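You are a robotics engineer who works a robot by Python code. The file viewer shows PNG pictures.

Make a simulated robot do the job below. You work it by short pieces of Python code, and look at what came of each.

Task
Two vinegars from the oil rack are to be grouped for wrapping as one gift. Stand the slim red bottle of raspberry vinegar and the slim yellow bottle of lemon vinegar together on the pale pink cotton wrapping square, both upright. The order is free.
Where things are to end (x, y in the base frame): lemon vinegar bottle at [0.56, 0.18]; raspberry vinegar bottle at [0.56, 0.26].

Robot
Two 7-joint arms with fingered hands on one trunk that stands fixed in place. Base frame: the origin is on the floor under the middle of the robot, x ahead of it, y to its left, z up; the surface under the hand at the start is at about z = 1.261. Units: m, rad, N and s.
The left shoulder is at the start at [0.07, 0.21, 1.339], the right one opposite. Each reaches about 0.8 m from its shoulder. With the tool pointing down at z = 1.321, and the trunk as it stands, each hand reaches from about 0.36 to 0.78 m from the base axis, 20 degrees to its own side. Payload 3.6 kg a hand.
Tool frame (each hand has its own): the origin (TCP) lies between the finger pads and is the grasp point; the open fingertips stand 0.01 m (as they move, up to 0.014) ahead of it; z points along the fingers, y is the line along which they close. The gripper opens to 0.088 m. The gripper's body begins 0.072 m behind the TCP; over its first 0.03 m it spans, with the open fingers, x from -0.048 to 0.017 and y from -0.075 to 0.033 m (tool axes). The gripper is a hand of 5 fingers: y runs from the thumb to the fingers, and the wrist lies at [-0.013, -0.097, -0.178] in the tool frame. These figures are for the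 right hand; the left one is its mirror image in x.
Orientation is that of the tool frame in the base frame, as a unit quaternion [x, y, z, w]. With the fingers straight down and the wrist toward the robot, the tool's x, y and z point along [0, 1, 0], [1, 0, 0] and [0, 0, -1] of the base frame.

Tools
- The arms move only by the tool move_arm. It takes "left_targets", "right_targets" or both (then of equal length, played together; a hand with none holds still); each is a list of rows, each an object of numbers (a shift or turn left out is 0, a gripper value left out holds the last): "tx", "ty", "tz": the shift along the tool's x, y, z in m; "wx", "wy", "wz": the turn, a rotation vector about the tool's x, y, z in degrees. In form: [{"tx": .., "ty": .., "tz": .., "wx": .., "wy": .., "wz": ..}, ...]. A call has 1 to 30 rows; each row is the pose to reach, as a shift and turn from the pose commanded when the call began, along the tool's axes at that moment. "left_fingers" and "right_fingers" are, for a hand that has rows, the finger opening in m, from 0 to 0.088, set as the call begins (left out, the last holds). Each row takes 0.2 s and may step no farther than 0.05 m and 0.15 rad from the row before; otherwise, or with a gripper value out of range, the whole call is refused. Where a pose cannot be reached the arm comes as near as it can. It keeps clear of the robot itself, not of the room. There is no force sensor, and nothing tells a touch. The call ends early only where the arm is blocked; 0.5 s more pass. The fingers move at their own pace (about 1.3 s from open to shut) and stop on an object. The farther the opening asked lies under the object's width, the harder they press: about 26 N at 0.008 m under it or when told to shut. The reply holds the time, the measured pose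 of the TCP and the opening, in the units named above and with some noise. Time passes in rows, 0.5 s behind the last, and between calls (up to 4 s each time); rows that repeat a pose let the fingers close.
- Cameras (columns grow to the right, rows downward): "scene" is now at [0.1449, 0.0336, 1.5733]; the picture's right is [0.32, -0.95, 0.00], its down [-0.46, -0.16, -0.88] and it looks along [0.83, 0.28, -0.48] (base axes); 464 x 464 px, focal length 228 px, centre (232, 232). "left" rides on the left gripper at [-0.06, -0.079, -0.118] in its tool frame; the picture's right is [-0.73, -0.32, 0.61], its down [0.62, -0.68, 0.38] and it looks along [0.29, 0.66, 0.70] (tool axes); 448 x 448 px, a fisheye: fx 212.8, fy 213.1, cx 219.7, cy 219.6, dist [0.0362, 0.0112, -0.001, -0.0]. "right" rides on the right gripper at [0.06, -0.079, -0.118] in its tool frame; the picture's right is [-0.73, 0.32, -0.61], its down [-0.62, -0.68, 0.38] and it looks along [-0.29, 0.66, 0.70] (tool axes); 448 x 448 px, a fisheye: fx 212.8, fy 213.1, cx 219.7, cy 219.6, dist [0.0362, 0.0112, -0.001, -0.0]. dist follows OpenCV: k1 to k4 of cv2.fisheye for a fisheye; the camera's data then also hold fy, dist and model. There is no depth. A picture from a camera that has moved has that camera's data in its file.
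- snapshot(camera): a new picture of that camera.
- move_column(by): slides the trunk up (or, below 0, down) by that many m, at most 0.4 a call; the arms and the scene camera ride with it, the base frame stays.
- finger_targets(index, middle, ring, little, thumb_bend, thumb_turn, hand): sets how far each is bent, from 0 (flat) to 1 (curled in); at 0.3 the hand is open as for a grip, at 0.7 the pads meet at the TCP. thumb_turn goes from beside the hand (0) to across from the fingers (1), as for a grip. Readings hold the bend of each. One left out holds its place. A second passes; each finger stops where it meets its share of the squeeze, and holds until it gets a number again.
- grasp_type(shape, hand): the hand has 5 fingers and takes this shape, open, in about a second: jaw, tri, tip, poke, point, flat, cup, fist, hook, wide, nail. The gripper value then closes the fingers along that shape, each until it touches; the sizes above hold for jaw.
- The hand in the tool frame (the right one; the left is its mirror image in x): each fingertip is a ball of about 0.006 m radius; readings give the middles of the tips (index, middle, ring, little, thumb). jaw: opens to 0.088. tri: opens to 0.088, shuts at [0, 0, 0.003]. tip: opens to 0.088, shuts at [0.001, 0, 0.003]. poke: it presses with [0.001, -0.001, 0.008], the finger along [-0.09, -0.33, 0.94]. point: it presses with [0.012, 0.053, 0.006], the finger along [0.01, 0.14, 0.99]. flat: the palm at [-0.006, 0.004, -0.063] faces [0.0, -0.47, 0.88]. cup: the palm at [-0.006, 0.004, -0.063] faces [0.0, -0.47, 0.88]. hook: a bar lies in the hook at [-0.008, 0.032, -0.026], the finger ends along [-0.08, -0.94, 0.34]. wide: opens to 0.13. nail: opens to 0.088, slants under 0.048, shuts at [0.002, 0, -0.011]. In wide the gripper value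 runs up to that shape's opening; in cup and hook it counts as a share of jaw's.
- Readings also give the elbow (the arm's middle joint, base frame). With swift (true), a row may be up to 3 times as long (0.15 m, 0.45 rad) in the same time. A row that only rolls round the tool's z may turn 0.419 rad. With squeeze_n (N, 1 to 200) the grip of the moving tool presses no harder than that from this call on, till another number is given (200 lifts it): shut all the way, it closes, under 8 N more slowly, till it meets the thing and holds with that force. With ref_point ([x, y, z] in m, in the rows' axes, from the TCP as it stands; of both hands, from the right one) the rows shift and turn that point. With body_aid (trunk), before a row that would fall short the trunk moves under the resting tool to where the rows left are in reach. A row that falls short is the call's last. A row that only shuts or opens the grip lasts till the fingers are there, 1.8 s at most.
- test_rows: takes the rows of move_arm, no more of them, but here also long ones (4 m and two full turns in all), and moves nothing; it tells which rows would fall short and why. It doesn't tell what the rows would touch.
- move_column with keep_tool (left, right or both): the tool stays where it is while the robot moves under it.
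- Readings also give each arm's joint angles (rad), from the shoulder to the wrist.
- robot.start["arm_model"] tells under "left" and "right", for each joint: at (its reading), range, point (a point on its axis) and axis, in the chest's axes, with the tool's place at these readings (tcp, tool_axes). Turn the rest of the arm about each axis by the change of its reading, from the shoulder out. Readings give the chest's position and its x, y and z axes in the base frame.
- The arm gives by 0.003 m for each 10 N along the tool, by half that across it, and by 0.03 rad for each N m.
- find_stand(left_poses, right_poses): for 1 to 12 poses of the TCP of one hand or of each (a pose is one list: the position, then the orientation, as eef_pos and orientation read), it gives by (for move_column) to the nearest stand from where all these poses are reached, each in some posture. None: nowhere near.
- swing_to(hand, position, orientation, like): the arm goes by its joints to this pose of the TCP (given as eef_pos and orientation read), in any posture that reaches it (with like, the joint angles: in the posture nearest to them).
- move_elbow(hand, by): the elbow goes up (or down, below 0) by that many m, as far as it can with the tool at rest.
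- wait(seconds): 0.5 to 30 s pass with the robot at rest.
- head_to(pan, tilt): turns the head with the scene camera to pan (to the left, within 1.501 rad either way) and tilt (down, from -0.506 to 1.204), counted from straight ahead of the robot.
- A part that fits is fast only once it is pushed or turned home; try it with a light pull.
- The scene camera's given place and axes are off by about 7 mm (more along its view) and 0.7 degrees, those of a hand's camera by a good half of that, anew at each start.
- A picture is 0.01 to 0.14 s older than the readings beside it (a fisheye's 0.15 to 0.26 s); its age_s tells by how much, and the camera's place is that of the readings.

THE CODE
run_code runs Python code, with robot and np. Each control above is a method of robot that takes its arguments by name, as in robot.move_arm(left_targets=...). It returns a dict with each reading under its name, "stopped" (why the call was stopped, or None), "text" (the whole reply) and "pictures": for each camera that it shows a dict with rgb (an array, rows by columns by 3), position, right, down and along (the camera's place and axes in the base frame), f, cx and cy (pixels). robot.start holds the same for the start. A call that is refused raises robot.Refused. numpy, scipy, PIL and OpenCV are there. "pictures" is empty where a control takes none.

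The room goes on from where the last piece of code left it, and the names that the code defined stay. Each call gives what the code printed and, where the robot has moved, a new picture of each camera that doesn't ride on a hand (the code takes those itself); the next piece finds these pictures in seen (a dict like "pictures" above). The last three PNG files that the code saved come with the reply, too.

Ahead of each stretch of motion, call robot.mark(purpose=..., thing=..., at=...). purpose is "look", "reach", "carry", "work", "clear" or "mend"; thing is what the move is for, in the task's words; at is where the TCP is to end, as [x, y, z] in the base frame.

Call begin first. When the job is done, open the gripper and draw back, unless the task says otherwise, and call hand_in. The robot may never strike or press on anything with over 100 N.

Request:
begin()

```text
The code runs in /workdir/runs/start0.
t: 0.0
left_eef_pos: [0.3752, 0.3778, 1.5316]
left_orientation: [0.707, 0.708, 0.0, 0.001]
left_width: 0.088
left_shape: jaw
left_bend: [0.3, 0.3, 0.3, 0.3, 0.3, 0.97]
left_fingertips: [[-0.0047, 0.0487, 0.0019], [0.0089, 0.0491, 0.0026], [0.0231, 0.0502, 0.0001], [0.0361, 0.048, -0.0167], [0.0005, -0.0496, 0.001]]
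left_joint angles: [0.312, 2.347, 0.258, 1.592, 2.3, -1.41, 0.199]
left_elbow: [0.0282, 0.4261, 1.5585]
right_eef_pos: [0.4113, -0.0046, 1.5347]
right_orientation: [0.707, 0.707, 0.0, 0.0]
right_width: 0.0875
right_shape: jaw
right_bend: [0.3, 0.3, 0.3, 0.3, 0.3, 0.97]
right_fingertips: [[0.0052, 0.0493, 0.0024], [-0.0089, 0.0494, 0.003], [-0.0227, 0.05, 0.0002], [-0.0355, 0.0483, -0.0158], [-0.0003, -0.0495, 0.0017]]
right_joint angles: [2.896, 0.223, -2.044, 1.456, -0.873, 1.41, -2.129]
right_elbow: [0.1583, -0.2533, 1.629]
trunk travel left (down, up): [-0.875, 0.065]
chest position: [0.0018, 0.0018, 1.3395]
chest axes: [[1.0, 0.0, -0.0014], [0.0, 1.0, -0.0012], [0.0014, 0.0012, 1.0]]
head pan, tilt: [0.33, 0.503]
at 0 s; pictures: scene
```

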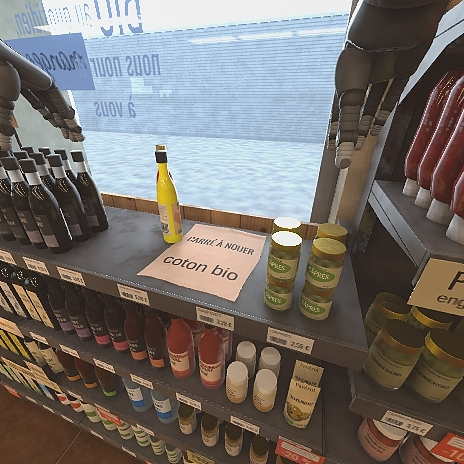

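```python
from PIL import Image
s=robot.start
for k,v in s.items():
    if k!='pictures': print(k, v)
print({k:{kk:vv for kk,vv in v.items() if kk!='rgb'} for k,v in s['pictures'].items()})
Image.fromarray(s['pictures']['scene']['rgb']).resize((1392,1392),Image.LANCZOS).save('scene0.png')
pl=robot.snapshot(camera='left'); pr=robot.snapshot(camera='right')
for nm,p in (('left',pl),('right',pr)):
    c=p['pictures'][nm]
    print({kk:vv for kk,vv in c.items() if kk!='rgb'})
    Image.fromarray(c['rgb']).resize((1120,1120),Image.LANCZOS).save(nm+'0.png')
```

```text
stopped None
text t: 0.0
left_eef_pos: [0.3752, 0.3778, 1.5316]
left_orientation: [0.707, 0.708, 0.0, 0.001]
left_width: 0.088
left_shape: jaw
left_bend: [0.3, 0.3, 0.3, 0.3, 0.3, 0.97]
left_fingertips: [[-0.0047, 0.0487, 0.0019], [0.0089, 0.0491, 0.0026], [0.0231, 0.0502, 0.0001], [0.0361, 0.048, -0.0167], [0.0005, -0.0496, 0.001]]
left_joint angles: [0.312, 2.347, 0.258, 1.592, 2.3, -1.41, 0.199]
left_elbow: [0.0282, 0.4261, 1.5585]
right_eef_pos: [0.4113, -0.0046, 1.5347]
right_orientation: [0.707, 0.707, 0.0, 0.0]
right_width: 0.0875
right_shape: jaw
right_bend: [0.3, 0.3, 0.3, 0.3, 0.3, 0.97]
right_fingertips: [[0.0052, 0.0493, 0.0024], [-0.0089, 0.0494, 0.003], [-0.0227, 0.05, 0.0002], [-0.0355, 0.0483, -0.0158], [-0.0003, -0.0495, 0.0017]]
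right_joint angles: [2.896, 0.223, -2.044, 1.456, -0.873, 1.41, -2.129]
right_elbow: [0.1583, -0.2533, 1.629]
trunk travel left (down, up): [-0.875, 0.065]
chest position: [0.0018, 0.0018, 1.3395]
chest axes: [[1.0, 0.0, -0.0014], [0.0, 1.0, -0.0012], [0.0014, 0.0012, 1.0]]
head pan, tilt: [0.33, 0.503]
t 0.0
left_eef_pos [0.3752, 0.3778, 1.5316]
left_orientation [0.707, 0.708, 0.0, 0.001]
left_width 0.088
left_shape jaw
left_bend [0.3, 0.3, 0.3, 0.3, 0.3, 0.97]
left_fingertips [[-0.0047, 0.0487, 0.0019], [0.0089, 0.0491, 0.0026], [0.0231, 0.0502, 0.0001], [0.0361, 0.048, -0.0167], [0.0005, -0.0496, 0.001]]
left_joint angles [0.312, 2.347, 0.258, 1.592, 2.3, -1.41, 0.199]
left_elbow [0.0282, 0.4261, 1.5585]
right_eef_pos [0.4113, -0.0046, 1.5347]
right_orientation [0.707, 0.707, 0.0, 0.0]
right_width 0.0875
right_shape jaw
right_bend [0.3, 0.3, 0.3, 0.3, 0.3, 0.97]
right_fingertips [[0.0052, 0.0493, 0.0024], [-0.0089, 0.0494, 0.003], [-0.0227, 0.05, 0.0002], [-0.0355, 0.0483, -0.0158], [-0.0003, -0.0495, 0.0017]]
right_joint angles [2.896, 0.223, -2.044, 1.456, -0.873, 1.41, -2.129]
right_elbow [0.1583, -0.2533, 1.629]
trunk travel left (down, up) [-0.875, 0.065]
chest position [0.0018, 0.0018, 1.3395]
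chest axes [[1.0, 0.0, -0.0014], [0.0, 1.0, -0.0012], [0.0014, 0.0012, 1.0]]
head pan, tilt [0.33, 0.503]
arm_model {'left': {'at': [0.31276, 2.34694, 0.25761, 1.59191, 2.30017, -1.41058, 0.19897], 'range': [[-1.15192, 2.96706], [-0.40143, 2.56563], [-2.56563, 2.56563], [0.03491, 2.51327], [-2.86234, 2.86234], [-1.41372, 1.41372], [-3.00197, 3.00197]], 'point': [[0.0682, 0.1407, 0.0004], [0.0682, 0.2087, 0.0005], [0.0483, 0.2743, 0.0619], [0.0269, 0.4221, 0.2189], [0.102, 0.4247, 0.2812], [0.2739, 0.3863, 0.3717], [0.3071, 0.3864, 0.3279]], 'axis': [[0.0, -1.0, -0.0012], [0.9511, -0.0004, 0.309], [0.2165, -0.7129, -0.6671], [0.4556, 0.6781, -0.5768], [-0.8679, 0.1941, -0.4573], [-0.1558, -0.9804, -0.1204], [-0.6041, -0.0018, 0.7969]], 'slides': [False, False, False, False, False, False, False], 'tcp': [0.3713, 0.374, 0.1942], 'tool_axes': [[-0.0017, 1.0, 0.001], [1.0, 0.0017, 0.0029], [0.0029, 0.001, -1.0]]}, 'right': {'at': [2.89515, 0.22393, -2.04308, 1.45543, -0.87284, 1.41005, -2.12983], 'range': [[-1.15192, 2.96706], [-0.40143, 2.56563], [-2.56563, 2.56563], [0.03491, 2.51327], [-2.86234, 2.86234], [-1.41372, 1.41372], [-3.00197, 3.00197]], 'point': [[0.0682, -0.144, 0.0001], [0.0682, -0.2119, 0.0], [0.09, -0.2325, 0.087], [0.155, -0.2551, 0.2925], [0.208, -0.1865, 0.3373], [0.3097, -0.0208, 0.3751], [0.3429, -0.0207, 0.3313]], 'axis': [[0.0, -1.0, -0.0012], [0.9701, 0.0003, -0.2426], [0.2366, -0.2233, 0.9456], [-0.8394, 0.4432, 0.3146], [0.5133, 0.8367, 0.1909], [-0.6763, 0.5313, -0.5102], [0.6037, 0.0028, -0.7972]], 'slides': [False, False, False, False, False, False, False], 'tcp': [0.407, -0.0076, 0.1976], 'tool_axes': [[-0.0008, 1.0, 0.0029], [1.0, 0.0008, 0.0023], [0.0023, 0.0029, -1.0]]}}
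{'scene': {'position': array([0.1449, 0.0336, 1.5733]), 'right': array([ 3.239e-01, -9.461e-01,  7.000e-04]), 'down': array([-0.457 , -0.1571, -0.8755]), 'along': array([ 0.8284,  0.2832, -0.4833]), 'f': 227.9, 'cx': 232.0, 'cy': 232.0, 'age_s': 0.042}, 'right': {'position': array([0.3342, 0.055 , 1.6544]), 'right': array([ 0.3237, -0.727 ,  0.6056]), 'down': array([-0.6816, -0.6231, -0.3836]), 'along': array([ 0.6561, -0.2885, -0.6972]), 'f': 212.8, 'cx': 219.7, 'cy': 219.6, 'fy': 213.1, 'dist': array([ 0.0362,  0.0112, -0.001 , -0.    ]), 'model': 'fisheye', 'age_s': 0.255}, 'left': {'position': array([0.2953, 0.3186, 1.649 ]), 'right': array([-0.32  , -0.7286, -0.6055]), 'down': array([-0.6825,  0.6206, -0.3862]), 'along': array([ 0.6572,  0.2896, -0.6958]), 'f': 212.8, 'cx': 219.7, 'cy': 219.6, 'fy': 213.1, 'dist': array([ 0.0362,  0.0112, -0.001 , -0.    ]), 'model': 'fisheye', 'age_s': 0.211}}
{'position': array([0.2953, 0.3186, 1.649 ]), 'right': array([-0.32  , -0.7286, -0.6055]), 'down': array([-0.6825,  0.6206, -0.3862]), 'along': array([ 0.6572,  0.2896, -0.6958]), 'f': 212.8, 'cx': 219.7, 'cy': 219.6, 'fy': 213.1, 'dist': array([ 0.0362,  0.0112, -0.001 , -0.    ]), 'model': 'fisheye', 'age_s': 0.211}
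{'position': array([0.3342, 0.055 , 1.6544]), 'right': array([ 0.3237, -0.727 ,  0.6056]), 'down': array([-0.6816, -0.6231, -0.3836]), 'along': array([ 0.6561, -0.2885, -0.6972]), 'f': 212.8, 'cx': 219.7, 'cy': 219.6, 'fy': 213.1, 'dist': array([ 0.0362,  0.0112, -0.001 , -0.    ]), 'model': 'fisheye', 'age_s': 0.255}
at 0 s; pictures: scene0.png, left0.png, right0.png
```

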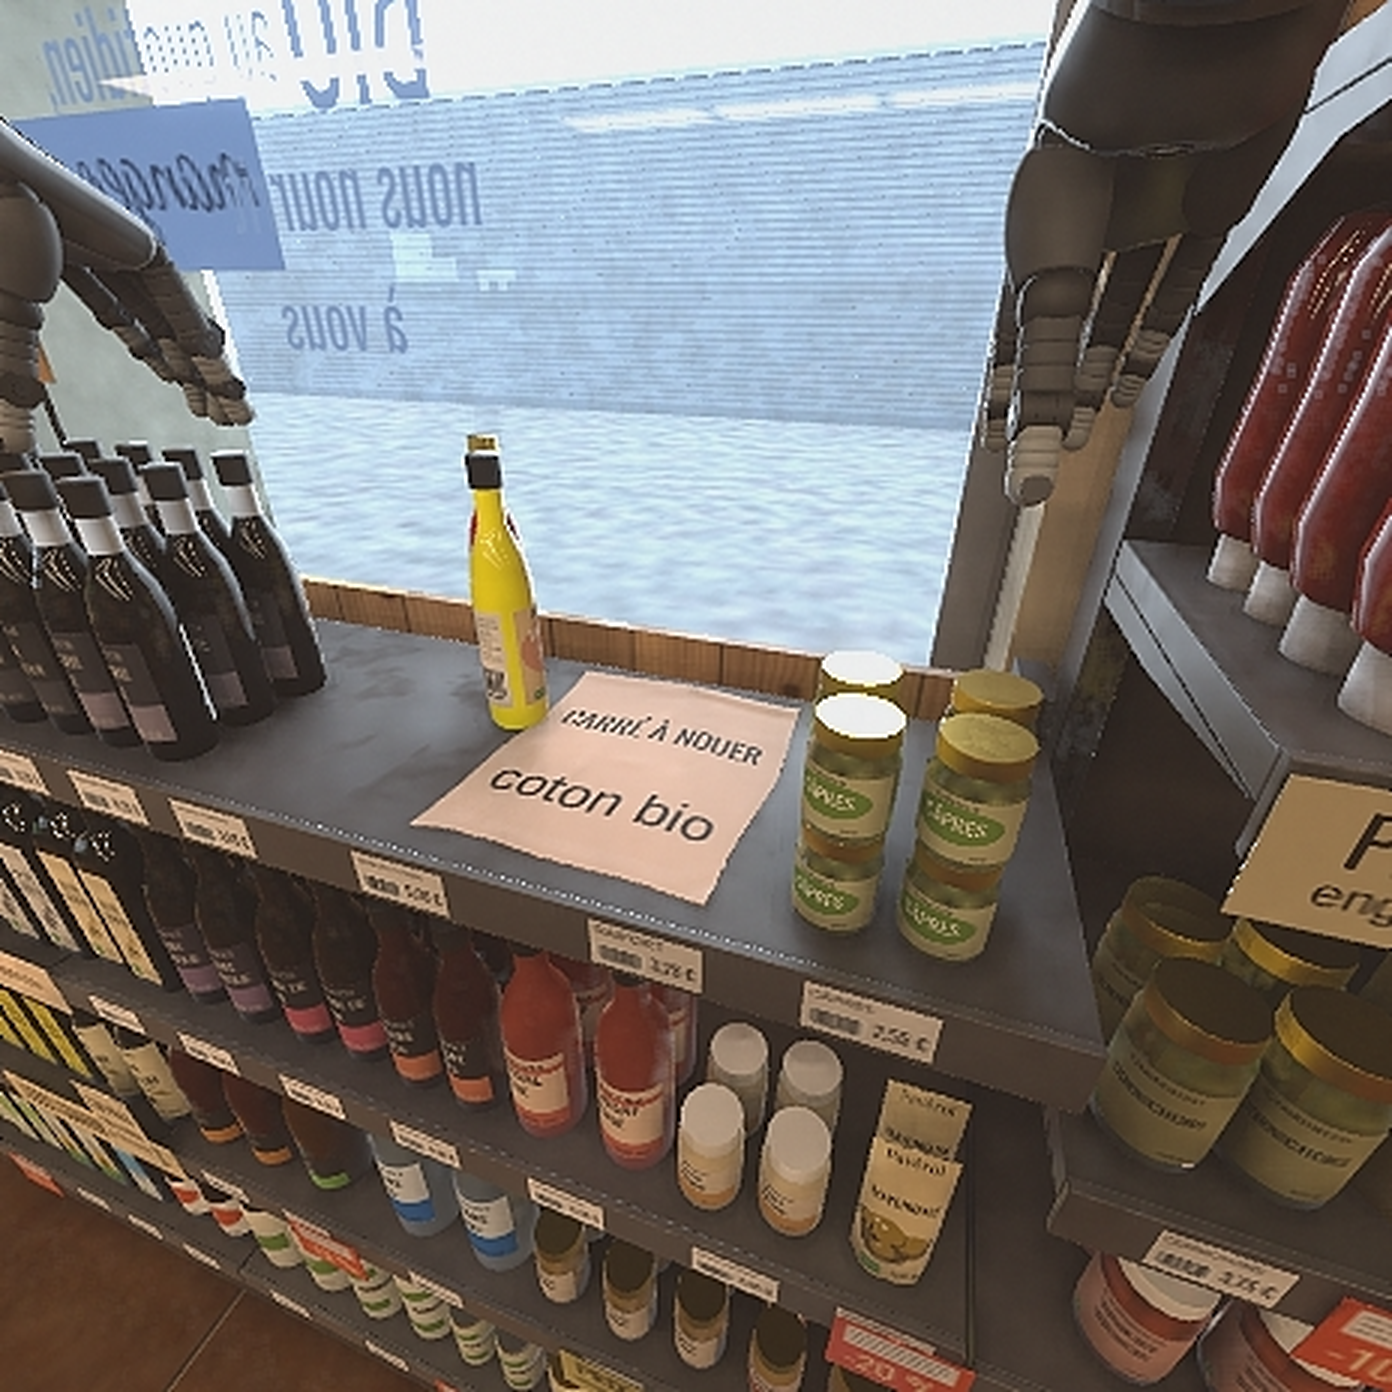

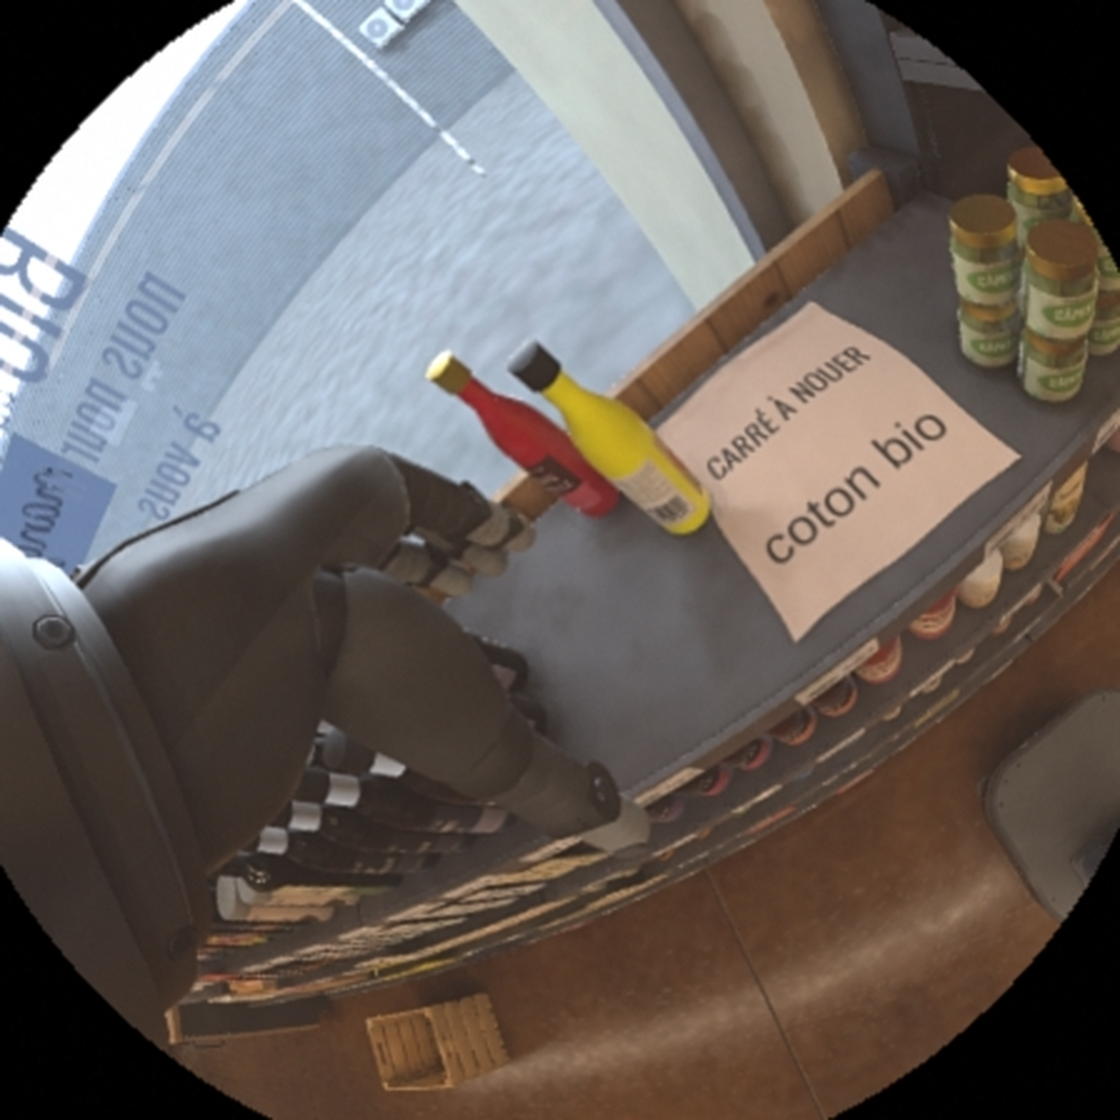

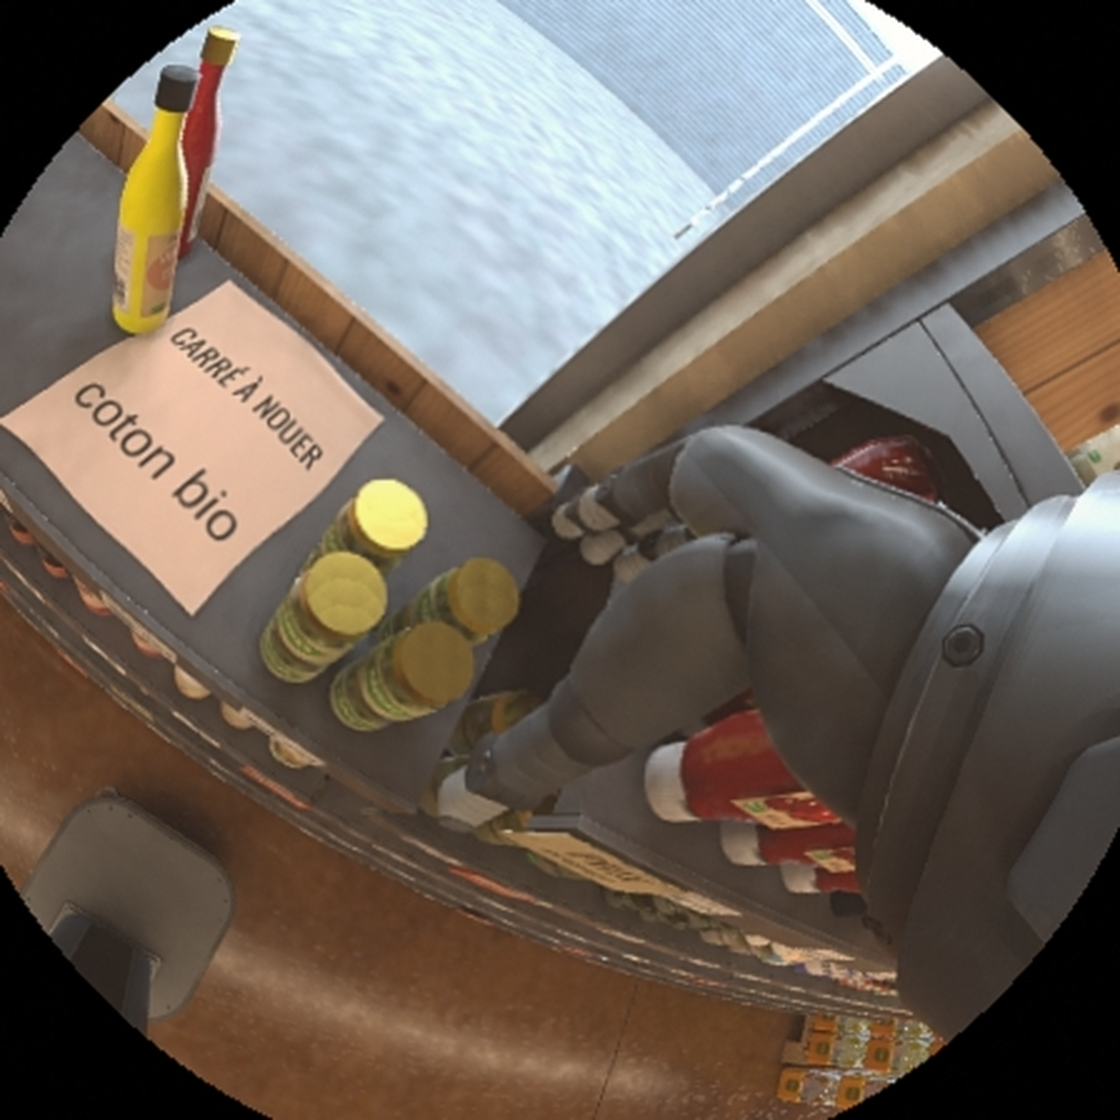

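```python
import cv2
from scipy.spatial.transform import Rotation as R
def ray(c,u,v):
    if c.get('model')=='fisheye':
        K=np.array([[c['f'],0,c['cx']],[0,c['fy'],c['cy']],[0,0,1.]])
        x=(u-c['cx'])/c['f']; y=(v-c['cy'])/c['fy']; td=np.hypot(x,y); th=td; k=c['dist']
        for _ in range(20):
            th=td/(1+k[0]*th**2+k[1]*th**4+k[2]*th**6+k[3]*th**8)
        d=np.array([np.sin(th)*x/max(td,1e-9),np.sin(th)*y/max(td,1e-9),np.cos(th)])
    else:
        d=np.array([(u-c['cx'])/c['f'],(v-c['cy'])/c['f'],1.])
    d=d[0]*c['right']+d[1]*c['down']+d[2]*c['along']
    return np.array(c['position']),d/np.linalg.norm(d)
def proj(c,P):
    P=np.atleast_2d(P)-c['position']
    x=P@c['right'];y=P@c['down'];z=P@c['along']
    if c.get('model')=='fisheye':
        r=np.hypot(x,y);th=np.arctan2(r,z);k=c['dist']
        td=th*(1+k[0]*th**2+k[1]*th**4+k[2]*th**6+k[3]*th**8)
        return np.stack([c['cx']+c['f']*td*x/r,c['cy']+c['fy']*td*y/r],1)
    return np.stack([c['cx']+c['f']*x/z,c['cy']+c['f']*y/z],1)
def tri(rs):
    A=np.zeros((3,3));b=np.zeros(3)
    for o,d in rs:
        M=np.eye(3)-np.outer(d,d);A+=M;b+=M@o
    p=np.linalg.solve(A,b)
    return p,[round(float(np.linalg.norm(np.cross(p-o,d))),4) for o,d in rs]
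def onz(r,z):
    o,d=r;return o+d*(z-o[2])/d[2]
S0=s['pictures']['scene'];L0=pl['pictures']['left'];R0=pr['pictures']['right']
def crop(c,box,sc,name):
    im=Image.fromarray(c['rgb']).crop(box);im=im.resize((im.width*sc,im.height*sc),Image.BICUBIC);im.save(name)
crop(S0,(120,130,280,310),7,'a.png')
crop(L0,(160,110,420,270),5,'b.png')
crop(R0,(0,0,180,260),5,'c.png')
```

```text
at 0 s; pictures: a.png, b.png, c.png
```

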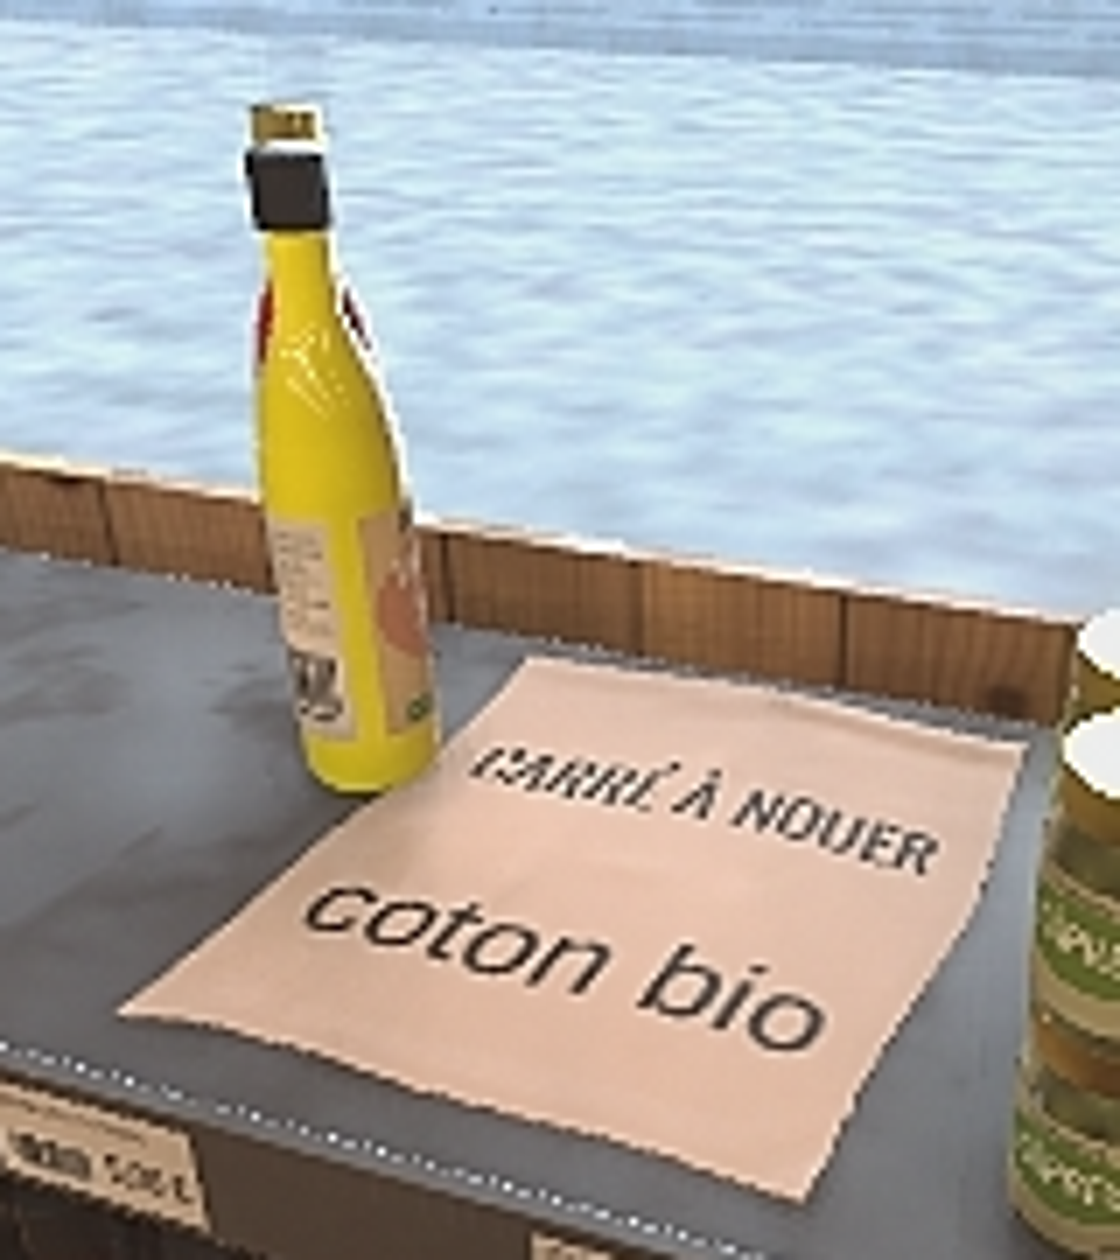

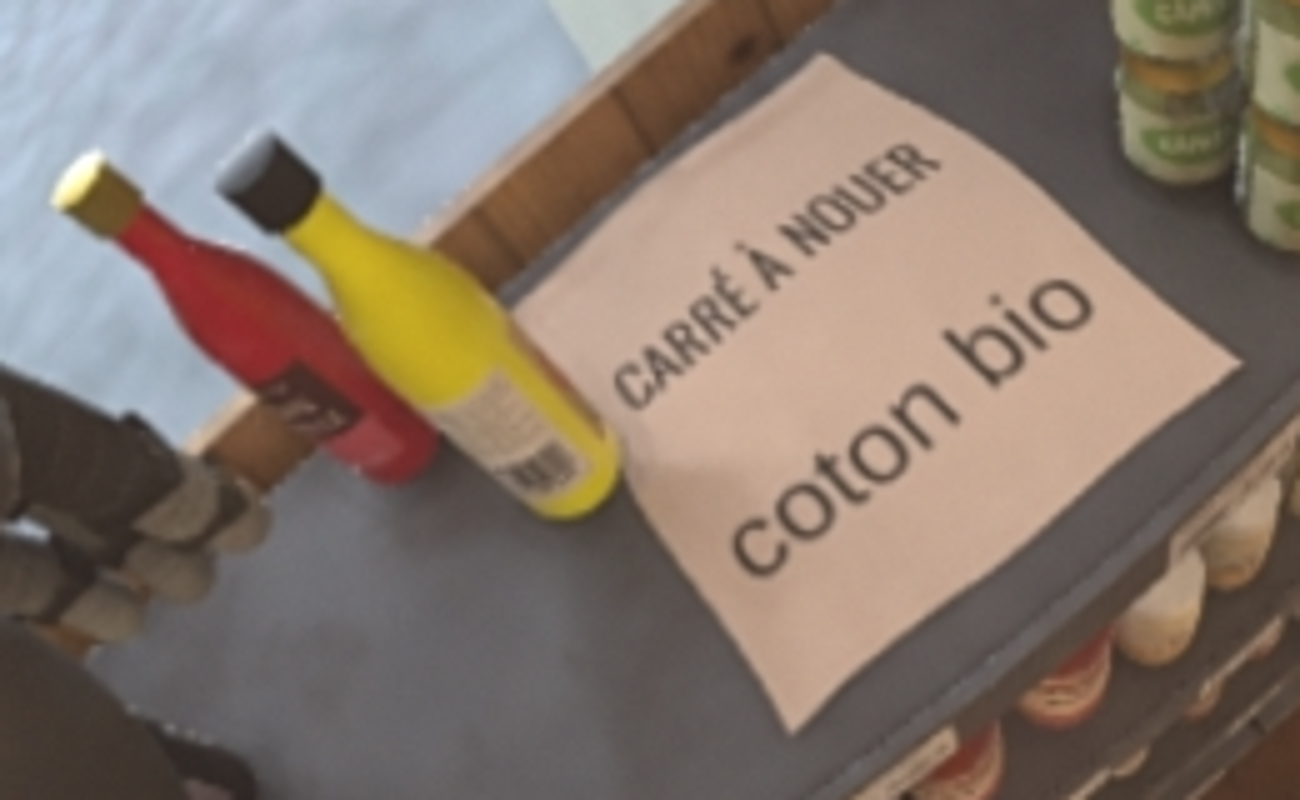

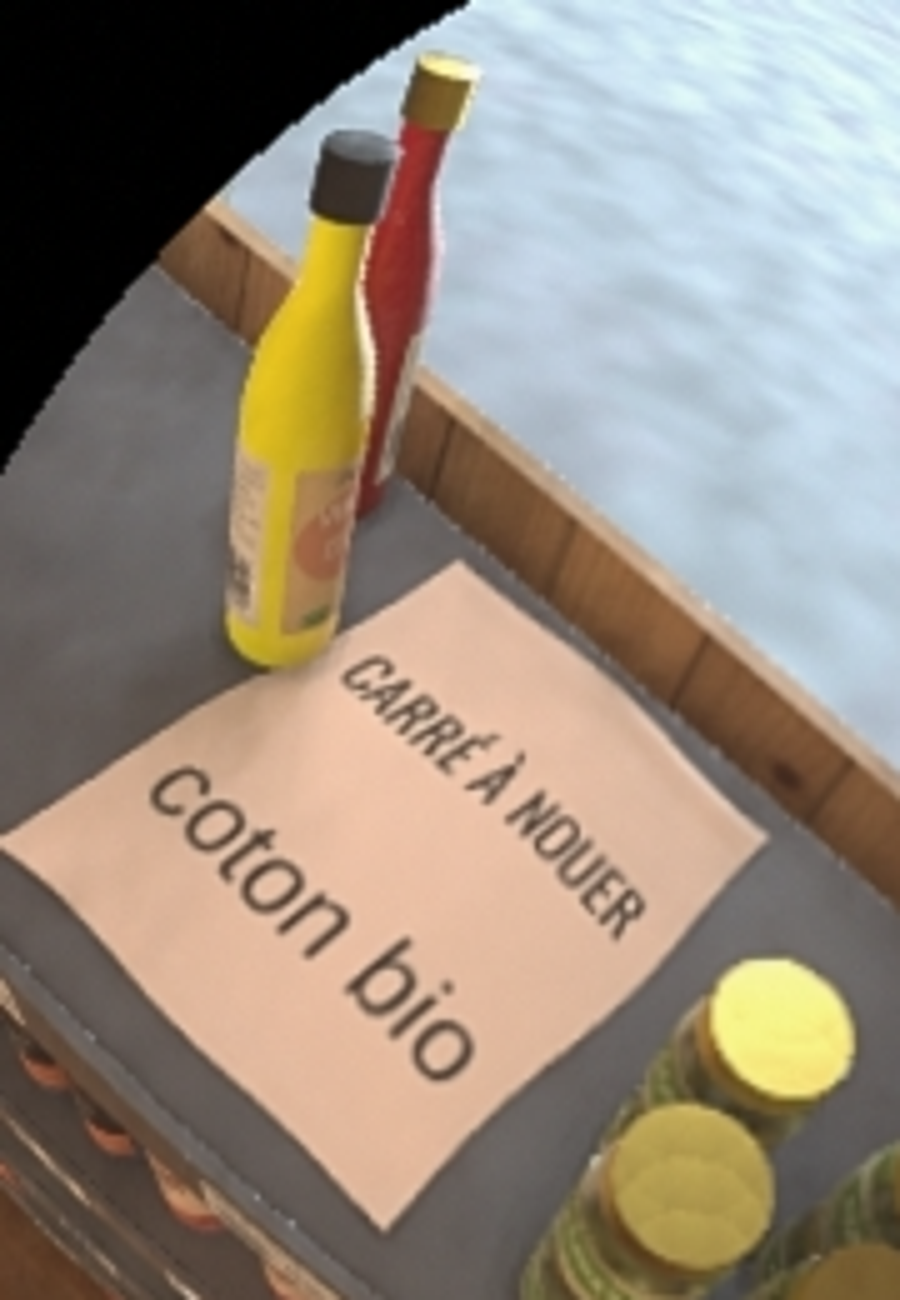

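```python
def a(u,v): return ray(S0,120+u/7-.0,130+v/7-.0)
def b(u,v): return ray(L0,160+u/5-.5,110+v/5-.5)
def c(u,v): return ray(R0,u/5-.5,v/5-.5)
pts={'ycap':[a(286,148),b(246,161),c(360,148)],
'rcap':[a(286,104),b(80,180),c(447,66)],
'cl_near_left':[a(117,1013),b(793,735),c(-3,842)],
'cl_near_right':[a(806,1202),b(1243,364),c(387,1231)],
'cl_far_right':[a(1028,745),b(824,52),c(767,836)],
'cl_far_left':[a(528,657),c(458,560)],
'knot':[a(1005,697),b(742,47),c(786,772)],
'jar_fr':[ray(S0,861/3,667/3),ray(L0,982/2.5-.5,215/2.5-.5),c(782,1030)],
'jar_nr':[ray(S0,860/3,716/3),ray(L0,1062/2.5-.5,243/2.5-.5),c(692,1186)],
}
for k,v in pts.items():
    p,e=tri(v); print(k,p.round(4),e, [onz(r,1.261).round(3) for r in v] if k[:2]=='cl' else '')
    if len(v)==3: print('    LR',tri(v[1:])[0].round(4), tri(v[1:])[1])
```

```text
ycap [0.5918 0.3488 1.4864] [0.0029, 0.0014, 0.0026] 
    LR [0.5941 0.3482 1.4854] [0.0013, 0.0013]
rcap [0.6743 0.4054 1.4862] [0.0024, 0.0013, 0.0022] 
    LR [0.6763 0.4051 1.4855] [0.0012, 0.0012]
cl_near_left [0.4308 0.3345 1.2688] [0.0037, 0.0038, 0.0056] [array([0.438, 0.347, 1.261]), array([0.43 , 0.334, 1.261]), array([0.438, 0.338, 1.261])]
    LR [0.4329 0.3343 1.2637] [0.0041, 0.0041]
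cl_near_right [0.4246 0.1176 1.2727] [0.0054, 0.0034, 0.0064] [array([0.433, 0.126, 1.261]), array([0.425, 0.11 , 1.261]), array([0.433, 0.116, 1.261])]
    LR [0.427  0.1141 1.2685] [0.004, 0.004]
cl_far_right [0.6786 0.1116 1.2712] [0.0065, 0.0026, 0.0046] [array([0.687, 0.118, 1.261]), array([0.69 , 0.103, 1.261]), array([0.693, 0.111, 1.261])]
    LR [0.6801 0.109  1.2727] [0.0017, 0.0017]
cl_far_left [0.7068 0.3423 1.2522] [0.0035, 0.0035] [array([0.692, 0.338, 1.261]), array([0.698, 0.332, 1.261])]
knot [0.7276 0.1301 1.2641] [0.0068, 0.0029, 0.0043] 
    LR [0.7295 0.1274 1.2654] [0.001, 0.001]
jar_fr [0.508  0.0525 1.4014] [0.0058, 0.0017, 0.0051] 
    LR [0.5108 0.0483 1.3999] [0.0018, 0.0018]
jar_nr [0.4515 0.0463 1.4016] [0.0057, 0.0024, 0.0053] 
    LR [0.4536 0.0422 1.4003] [0.0026, 0.0026]
at 0 s; pictures: none, as the robot has not moved
```

```python
from scipy.optimize import least_squares
def pa(u,v): return ('S',120+u/7,130+v/7)
def pb(u,v): return ('L',160+u/5-.5,110+v/5-.5)
def pc(u,v): return ('R',u/5-.5,v/5-.5)
obs={'ycap':[pa(286,148),pb(246,161),pc(360,148)],
'rcap':[pa(286,104),pb(80,180),pc(447,66)],
'cl1':[pa(117,1013),pb(793,735),pc(-3,842)],
'cl2':[pa(806,1202),pb(1243,364),pc(387,1231)],
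'cl3':[pa(1028,745),pb(824,52),pc(767,836)],
'cl4':[pa(528,657),pc(458,560)],
'knot':[pa(1005,697),pb(742,47),pc(786,772)],
'jar_fr':[('S',861/3,667/3),('L',982/2.5-.5,215/2.5-.5),pc(782,1030)],
'jar_nr':[('S',860/3,716/3),('L',1062/2.5-.5,243/2.5-.5),pc(692,1186)],
'jar_3':[('S',997/3,690/3),('L',1036/2.5-.5,163/2.5-.5),('R',487/2.5-.5,595/2.5-.5)],
'jar_4':[('S',988/3,739/3),('R',433/2.5-.5,662/2.5-.5)],
}
def adj(c,d):
    # d: shift and turn in the camera's own axes
    M=np.stack([c['right'],c['down'],c['along']],1)
    M2=M@R.from_rotvec(d[3:]).as_matrix()
    o=dict(c);o['position']=np.array(c['position'])+M@d[:3];o['right'],o['down'],o['along']=M2.T
    return o
cams={'S':S0,'L':L0,'R':R0};names=list(obs)
sig={'S':np.array([.004,.004,.006,.007,.007,.007]),'L':np.array([.0025,.0025,.003,.005,.005,.005]),'R':np.array([.0025,.0025,.003,.005,.005,.005])}
def res(x):
    r=[];cc={}
    for i,k in enumerate('SLR'):
        d=x[6*i:6*i+6];cc[k]=adj(cams[k],d);r+=list(d/sig[k])
    for j,n in enumerate(names):
        P=x[18+3*j:21+3*j]
        for k,u,v in obs[n]:
            r+=list((proj(cc[k],P)[0]-[u,v])/0.5)
        if n[:2]=='cl': r.append((P[2]-1.263)/0.002)
    return np.array(r)
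x0=np.r_[np.zeros(18),np.concatenate([tri([ray(cams[k],u,v) for k,u,v in obs[n]])[0] for n in names])]
sol=least_squares(res,x0);print(sol.cost, sol.x[:18].reshape(3,6).round(4))
for j,n in enumerate(names): print(n,sol.x[18+3*j:21+3*j].round(4))
dS,dL,dR=sol.x[:18].reshape(3,6)
Sa,La,Ra=adj(S0,dS),adj(L0,dL),adj(R0,dR)
crop(S0,(0,130,130,290),8,'a.png')
for nm,(u,v) in {'edge1':(0,738),'edge2':(400,849),'edge3':(700,935),'edge4':(1095,1050),'back1':(330,620),'back2':(900,712),'dark near base front':(185,758),'dark mid':(245,724),'dark far':(300,694)}.items():
    print(nm,onz(ray(Sa,u/3,v/3),1.261).round(3))
```

```text
15.2675756558508 [[ 0.0046  0.0048 -0.0074  0.0064  0.002  -0.007 ]
 [-0.0007 -0.0016  0.004  -0.0027 -0.0044  0.0062]
 [-0.0015 -0.0004 -0.0034 -0.0034 -0.0015 -0.0048]]
ycap [0.5895 0.3489 1.4869]
rcap [0.6699 0.4042 1.4872]
cl1 [0.4322 0.3375 1.2627]
cl2 [0.4274 0.117  1.2636]
cl3 [0.6856 0.1111 1.2638]
cl4 [0.6909 0.3318 1.2625]
knot [0.7337 0.13   1.2581]
jar_fr [0.5127 0.0506 1.3955]
jar_nr [0.4553 0.0441 1.3952]
jar_3 [ 0.5144 -0.0253  1.3936]
jar_4 [ 0.4546 -0.0173  1.3946]
edge1 [0.411 0.74  1.261]
edge2 [0.41  0.328 1.261]
edge3 [0.407 0.114 1.261]
edge4 [ 0.403 -0.092  1.261]
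back1 [0.712 0.681 1.261]
back2 [0.715 0.024 1.261]
dark near base front [0.441 0.566 1.261]
dark mid [0.498 0.567 1.261]
dark far [0.557 0.566 1.261]
at 0 s; pictures: a.png
```

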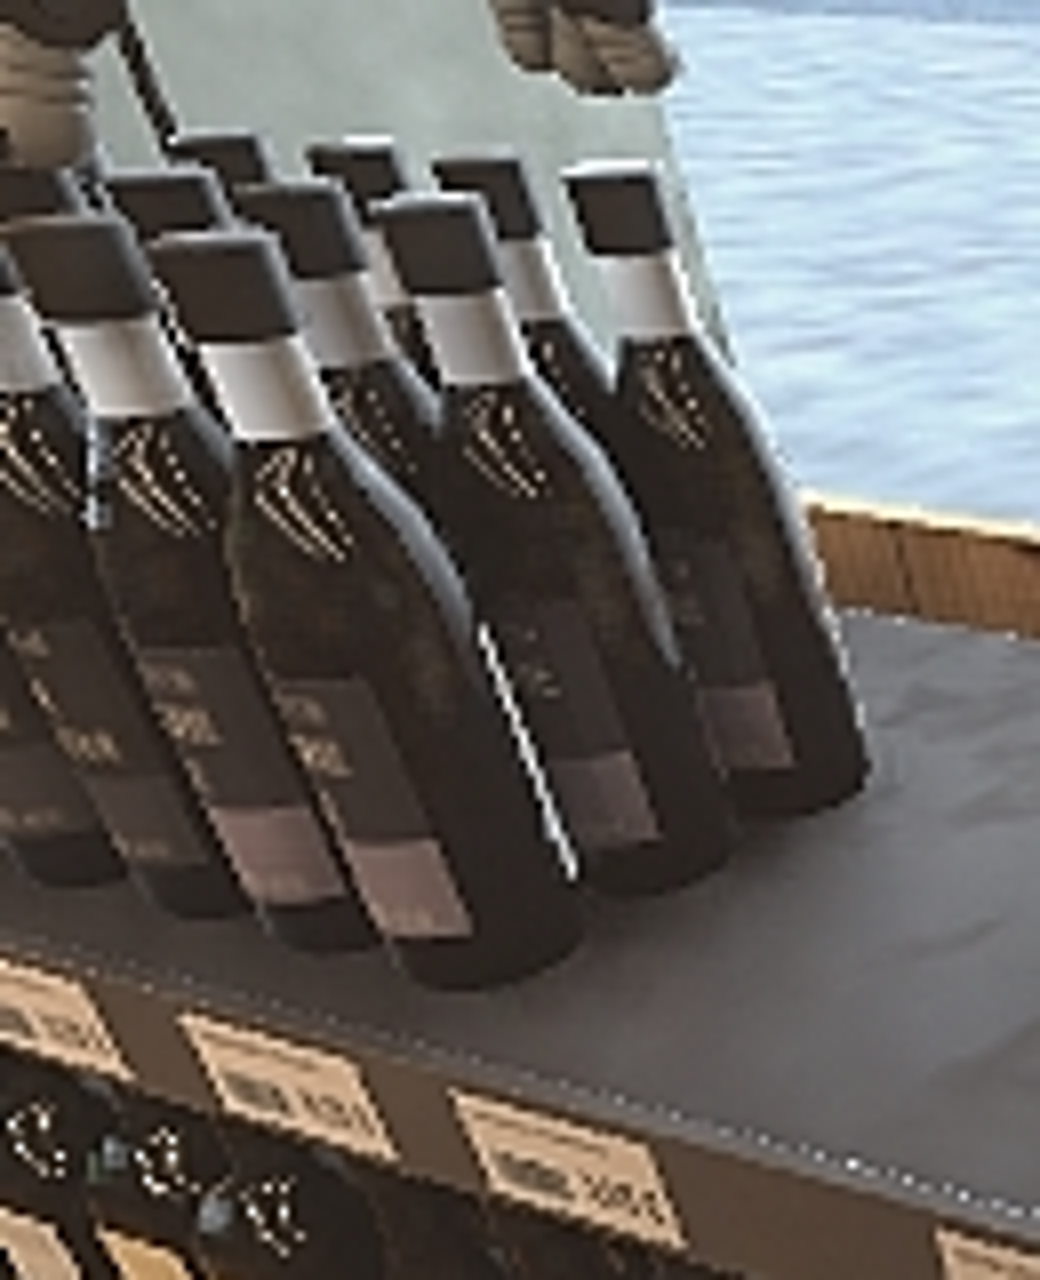

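```python
from scipy.ndimage import map_coordinates
def rectify(c,ctr,z0=1.24,z1=1.51,w=0.06,res=0.0003):
    # picture resampled on a vertical plane through the bottle's axis, facing the camera
    d=np.r_[ctr[:2]-c['position'][:2],0];d/=np.linalg.norm(d);e=np.array([d[1],-d[0],0])
    us=np.arange(-w,w,res);zs=np.arange(z1,z0,-res)
    U,Z=np.meshgrid(us,zs);P=np.r_[ctr[:2],0]+U.reshape(-1,1)*e+Z.reshape(-1,1)*[0,0,1]
    uv=proj(c,P)
    if c.get('model')!='fisheye': uv=uv-0.5
    im=np.stack([map_coordinates(c['rgb'][...,k].astype(float),[uv[:,1],uv[:,0]],order=3,mode='nearest') for k in range(3)],1).reshape(len(zs),len(us),3).clip(0,255).astype(np.uint8).copy()
    for u in np.arange(-0.05,0.051,0.025):
        x=int(round((u+w)/res));im[::6,x]=(0,255,255)
    for z in np.arange(1.261,z1,0.02):
        y=int(round((z1-z)/res));im[y,::6]=(0,255,0)
        cv2.putText(im,'%.2f'%(z-1.261),(2,y-2),0,0.4,(0,0,0))
    return im
Y=np.array([0.5895,0.3489]);Rd=np.array([0.6699,0.4042])
Image.fromarray(np.hstack([rectify(Sa,Y),rectify(La,Y),rectify(Ra,Y),rectify(La,Rd)])).save('a.png')
am=s['arm_model']['left']
def fk(q,chest=np.array([0.0018,0.0018,1.3395])):
    T=np.eye(4);pts=[]
    for i in range(7):
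        p=np.array(am['point'][i]);ax=np.array(am['axis'][i]);ax=ax/np.linalg.norm(ax)
        pts.append((T@np.r_[p,1])[:3]+chest)
        Ri=R.from_rotvec(ax*(q[i]-am['at'][i])).as_matrix()
        Ti=np.eye(4);Ti[:3,:3]=Ri;Ti[:3,3]=p-Ri@p;T=T@Ti
    return (T@np.r_[am['tcp'],1])[:3]+chest, T[:3,:3]@np.array(am['tool_axes']).T, np.array(pts)
print(fk(am['at']))
def ori(psi,pitch):
    psi,pitch=np.radians([psi,pitch])
    z=np.array([np.cos(psi)*np.cos(pitch),np.sin(psi)*np.cos(pitch),-np.sin(pitch)]);y=np.array([-np.sin(psi),np.cos(psi),0]);x=np.cross(y,z)
    return R.from_matrix(np.stack([x,y,z],1))
def rows_from(p0,r0,poses):
    out=[]
    for p,r in poses:
        t=r0.inv().apply(np.array(p)-p0);w=np.degrees((r0.inv()*r).as_rotvec())
        out.append(dict(tx=float(t[0]),ty=float(t[1]),tz=float(t[2]),wx=float(w[0]),wy=float(w[1]),wz=float(w[2])))
    return out
p0=np.array(s['left_eef_pos']);r0=R.from_quat(s['left_orientation'])
for pitch in (0,15,30):
  poses=[([0.51,0.39,1.37],ori(-30,pitch)),([0.6,0.345,1.36],ori(-30,pitch)),([0.56,0.18,1.36],ori(-45,pitch)),([0.5,0.3,1.37],ori(-35,pitch)),([0.68,0.40,1.36],ori(-25,pitch)),([0.56,0.26,1.36],ori(-55,pitch))]
  t=robot.test_rows(left_targets=rows_from(p0,r0,poses));print(pitch,t['text'])
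```

```text
(array([0.3731, 0.3758, 1.5337]), array([[-0.0017,  1.    ,  0.0029],
       [ 1.    ,  0.0017,  0.001 ],
       [ 0.001 ,  0.0029, -1.    ]]), array([[0.07  , 0.1425, 1.3399],
       [0.07  , 0.2105, 1.34  ],
       [0.0501, 0.2761, 1.4014],
       [0.0287, 0.4239, 1.5584],
       [0.1038, 0.4265, 1.6207],
       [0.2757, 0.3881, 1.7112],
       [0.3089, 0.3882, 1.6674]]))
0 left hand would fall short: row 3, 4 (row 3: joint 2, 5 at its end (1 is at the shoulder); short by 0.075 m and 0.105 rad; another posture of the arm reaches the last pose; with body_aid the robot looks for a place from which the rows are in reach)
left fingertips at the last pose, as now bent (base frame): [[0.6, 0.285, 1.365], [0.601, 0.285, 1.351], [0.6, 0.287, 1.337], [0.589, 0.299, 1.324], [0.518, 0.229, 1.36]]
15 every row is in reach
left fingertips at the last pose, as now bent (base frame): [[0.601, 0.284, 1.365], [0.6, 0.287, 1.351], [0.596, 0.292, 1.338], [0.584, 0.306, 1.33], [0.518, 0.229, 1.36]]
30 every row is in reach
left fingertips at the last pose, as now bent (base frame): [[0.601, 0.283, 1.364], [0.599, 0.289, 1.351], [0.593, 0.297, 1.341], [0.58, 0.312, 1.337], [0.518, 0.229, 1.36]]
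at 0 s; pictures: scene, a.png
```

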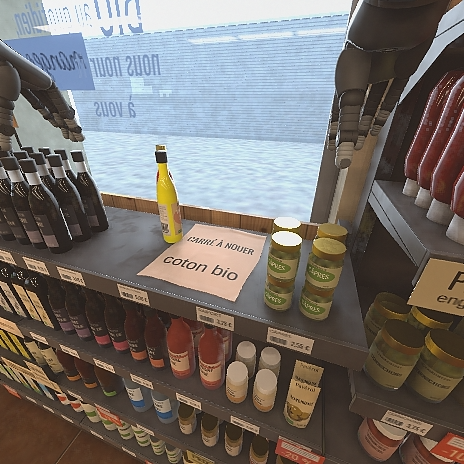

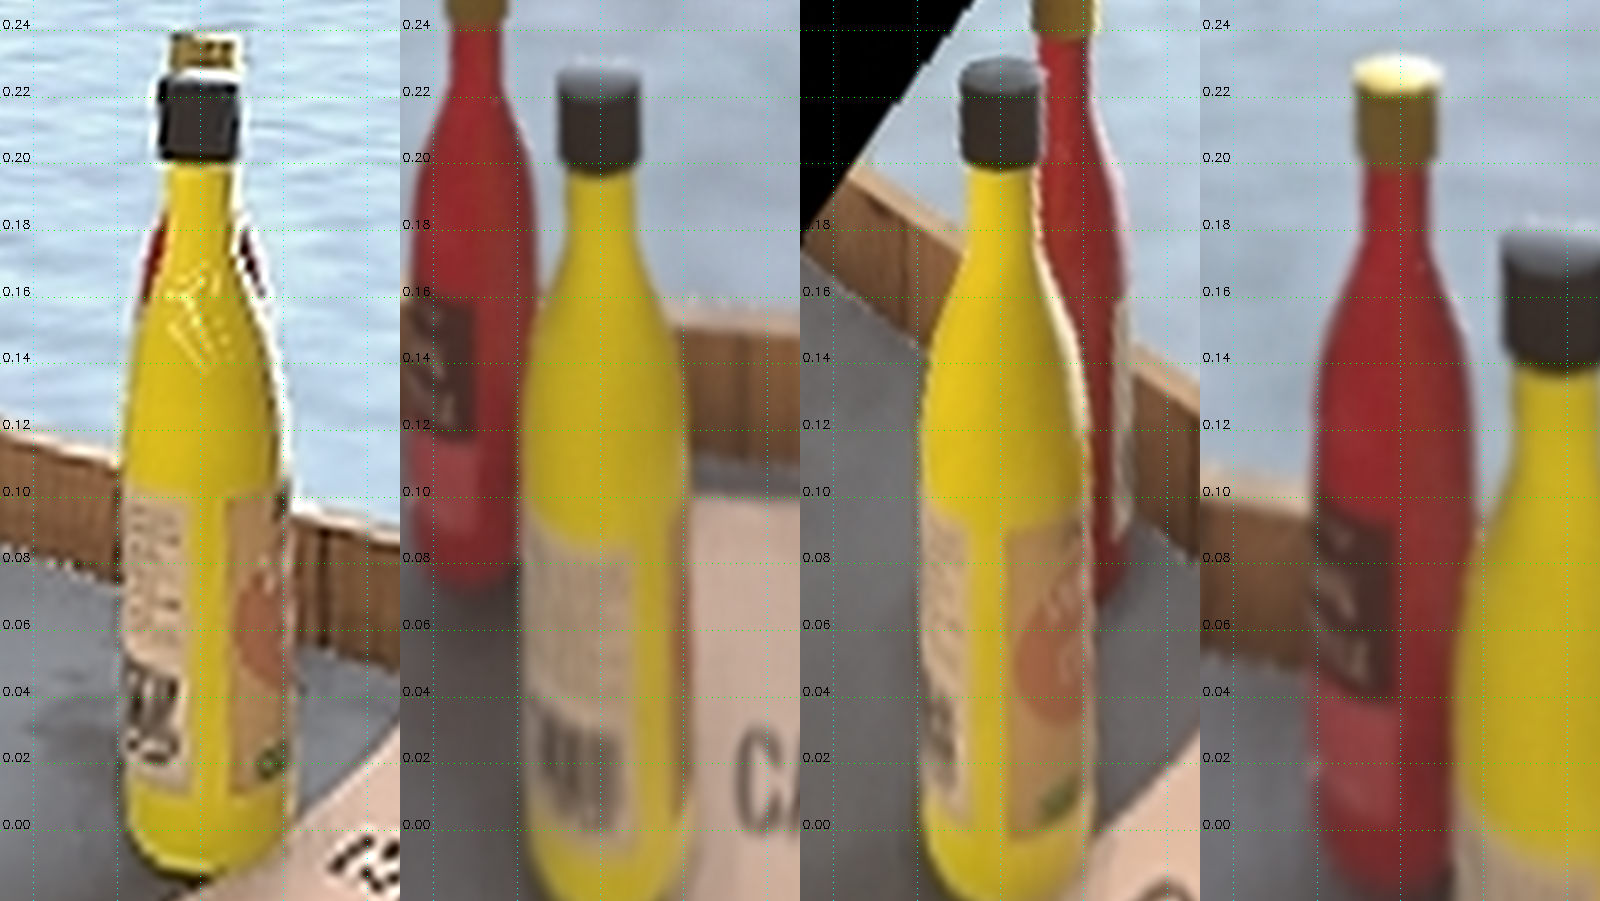

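```python
from scipy.spatial.transform import Slerp
rng_=np.array(am['range'])
def ik(p,r,q0,w=0.02):
    def f(q):
        P,M,_=fk(q)
        return np.r_[(P-p)*10,(R.from_matrix(M)*r.inv()).as_rotvec()*2,w*(q-q0)]
    o=least_squares(f,np.clip(q0,rng_[:,0]+1e-4,rng_[:,1]-1e-4),bounds=(rng_[:,0],rng_[:,1]))
    return o.x,np.linalg.norm(o.fun[:6])
def seg(pa_,ra,pb_,rb,n):
    sl=Slerp([0,1],R.concatenate([ra,rb]))
    return [(np.array(pa_)+(np.array(pb_)-pa_)*t,sl(t)) for t in np.arange(1,n+1)/n]
for pitch in (10,15,20):
  for psis in ((-30,-45,-25,-55),(-20,-40,-20,-45)):
    poses=[(np.array([0.51,0.39,1.37]),ori(psis[0],pitch)),(np.array([0.6,0.345,1.36]),ori(psis[0],pitch)),(np.array([0.56,0.18,1.36]),ori(psis[1],pitch)),(np.array([0.5,0.25,1.37]),ori(psis[1],pitch)),(np.array([0.68,0.40,1.36]),ori(psis[2],pitch)),(np.array([0.56,0.26,1.36]),ori(psis[3],pitch)),(np.array([0.49,0.34,1.38]),ori(psis[3],pitch))]
    t=robot.test_rows(left_targets=rows_from(p0,r0,poses));print(pitch,psis,t['text'].split('\n')[0])
    if pitch==15:
      q=np.array(am['at']);pp,rr=p0,r0
      for p,r in poses:
        for p_,r_ in seg(pp,rr,p,r,8): q,e=ik(p_,r_,q)
        pp,rr=p,r;pts=fk(q)[2];print('   ',q.round(2),round(e,3),'elbow',pts[3].round(3),'wrist',pts[5].round(3))
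print([k for k in t])
```

```text
10 (-30, -45, -25, -55) every row is in reach
10 (-20, -40, -20, -45) every row is in reach
15 (-30, -45, -25, -55) every row is in reach
    [ 0.06  2.54 -0.47  2.26  2.77  0.58  1.09] 0.0 elbow [0.082 0.395 1.587] wrist [0.31  0.394 1.404]
    [-0.31  2.57 -0.17  2.02  2.86  0.61  1.12] 0.127 elbow [0.174 0.381 1.574] wrist [0.399 0.364 1.388]
    [-0.34  2.57  0.11  2.25  2.86  0.71  1.01] 0.259 elbow [0.183 0.375 1.575] wrist [0.373 0.266 1.381]
    [-0.    2.56 -0.18  2.43  2.86  0.63  1.01] 0.0 elbow [0.099 0.382 1.594] wrist [0.308 0.305 1.404]
    [-0.56  2.57 -0.07  1.62  2.86  0.45  1.2 ] 0.141 elbow [0.23  0.379 1.542] wrist [0.479 0.404 1.389]
    [-0.21  2.33 -0.03  2.12  2.52  0.39  1.09] 0.0 elbow [0.142 0.433 1.54 ] wrist [0.38  0.348 1.394]
    [ 0.49  2.06 -0.54  2.16  2.29  0.02  1.07] 0.0 elbow [0.029 0.487 1.469] wrist [0.31  0.428 1.414]
15 (-20, -40, -20, -45) every row is in reach
    [ 0.66  1.75 -0.49  2.32  0.49 -1.    2.81] 0.0 elbow [0.065 0.515 1.388] wrist [0.312 0.359 1.404]
    [ 0.89  1.13 -0.57  2.08  0.34 -1.27  2.42] 0.0 elbow [0.198 0.481 1.268] wrist [0.402 0.314 1.394]
    [ 0.97  0.92 -0.67  2.3   0.38 -1.35  2.37] 0.0 elbow [0.249 0.444 1.247] wrist [0.364 0.218 1.394]
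    [ 0.78  1.38 -0.45  2.46  0.6  -1.11  2.51] 0.0 elbow [0.137 0.51  1.31 ] wrist [0.304 0.288 1.404]
    [ 1.01  1.   -0.61  1.67  0.36 -1.02  2.22] 0.0 elbow [0.236 0.459 1.265] wrist [0.482 0.369 1.394]
    [ 0.83  1.26 -0.54  2.21  0.64 -0.92  2.3 ] 0.0 elbow [0.166 0.498 1.286] wrist [0.368 0.315 1.394]
    [ 0.81  1.89 -0.68  2.28  0.77 -0.41  2.53] 0.0 elbow [0.027 0.507 1.412] wrist [0.298 0.395 1.414]
20 (-30, -45, -25, -55) every row is in reach
20 (-20, -40, -20, -45) every row is in reach
['stopped', 'text', 'every row is in reach', 'left fingertips at the last pose, as now bent (base frame)', 'pictures']
at 0 s; pictures: scene
```

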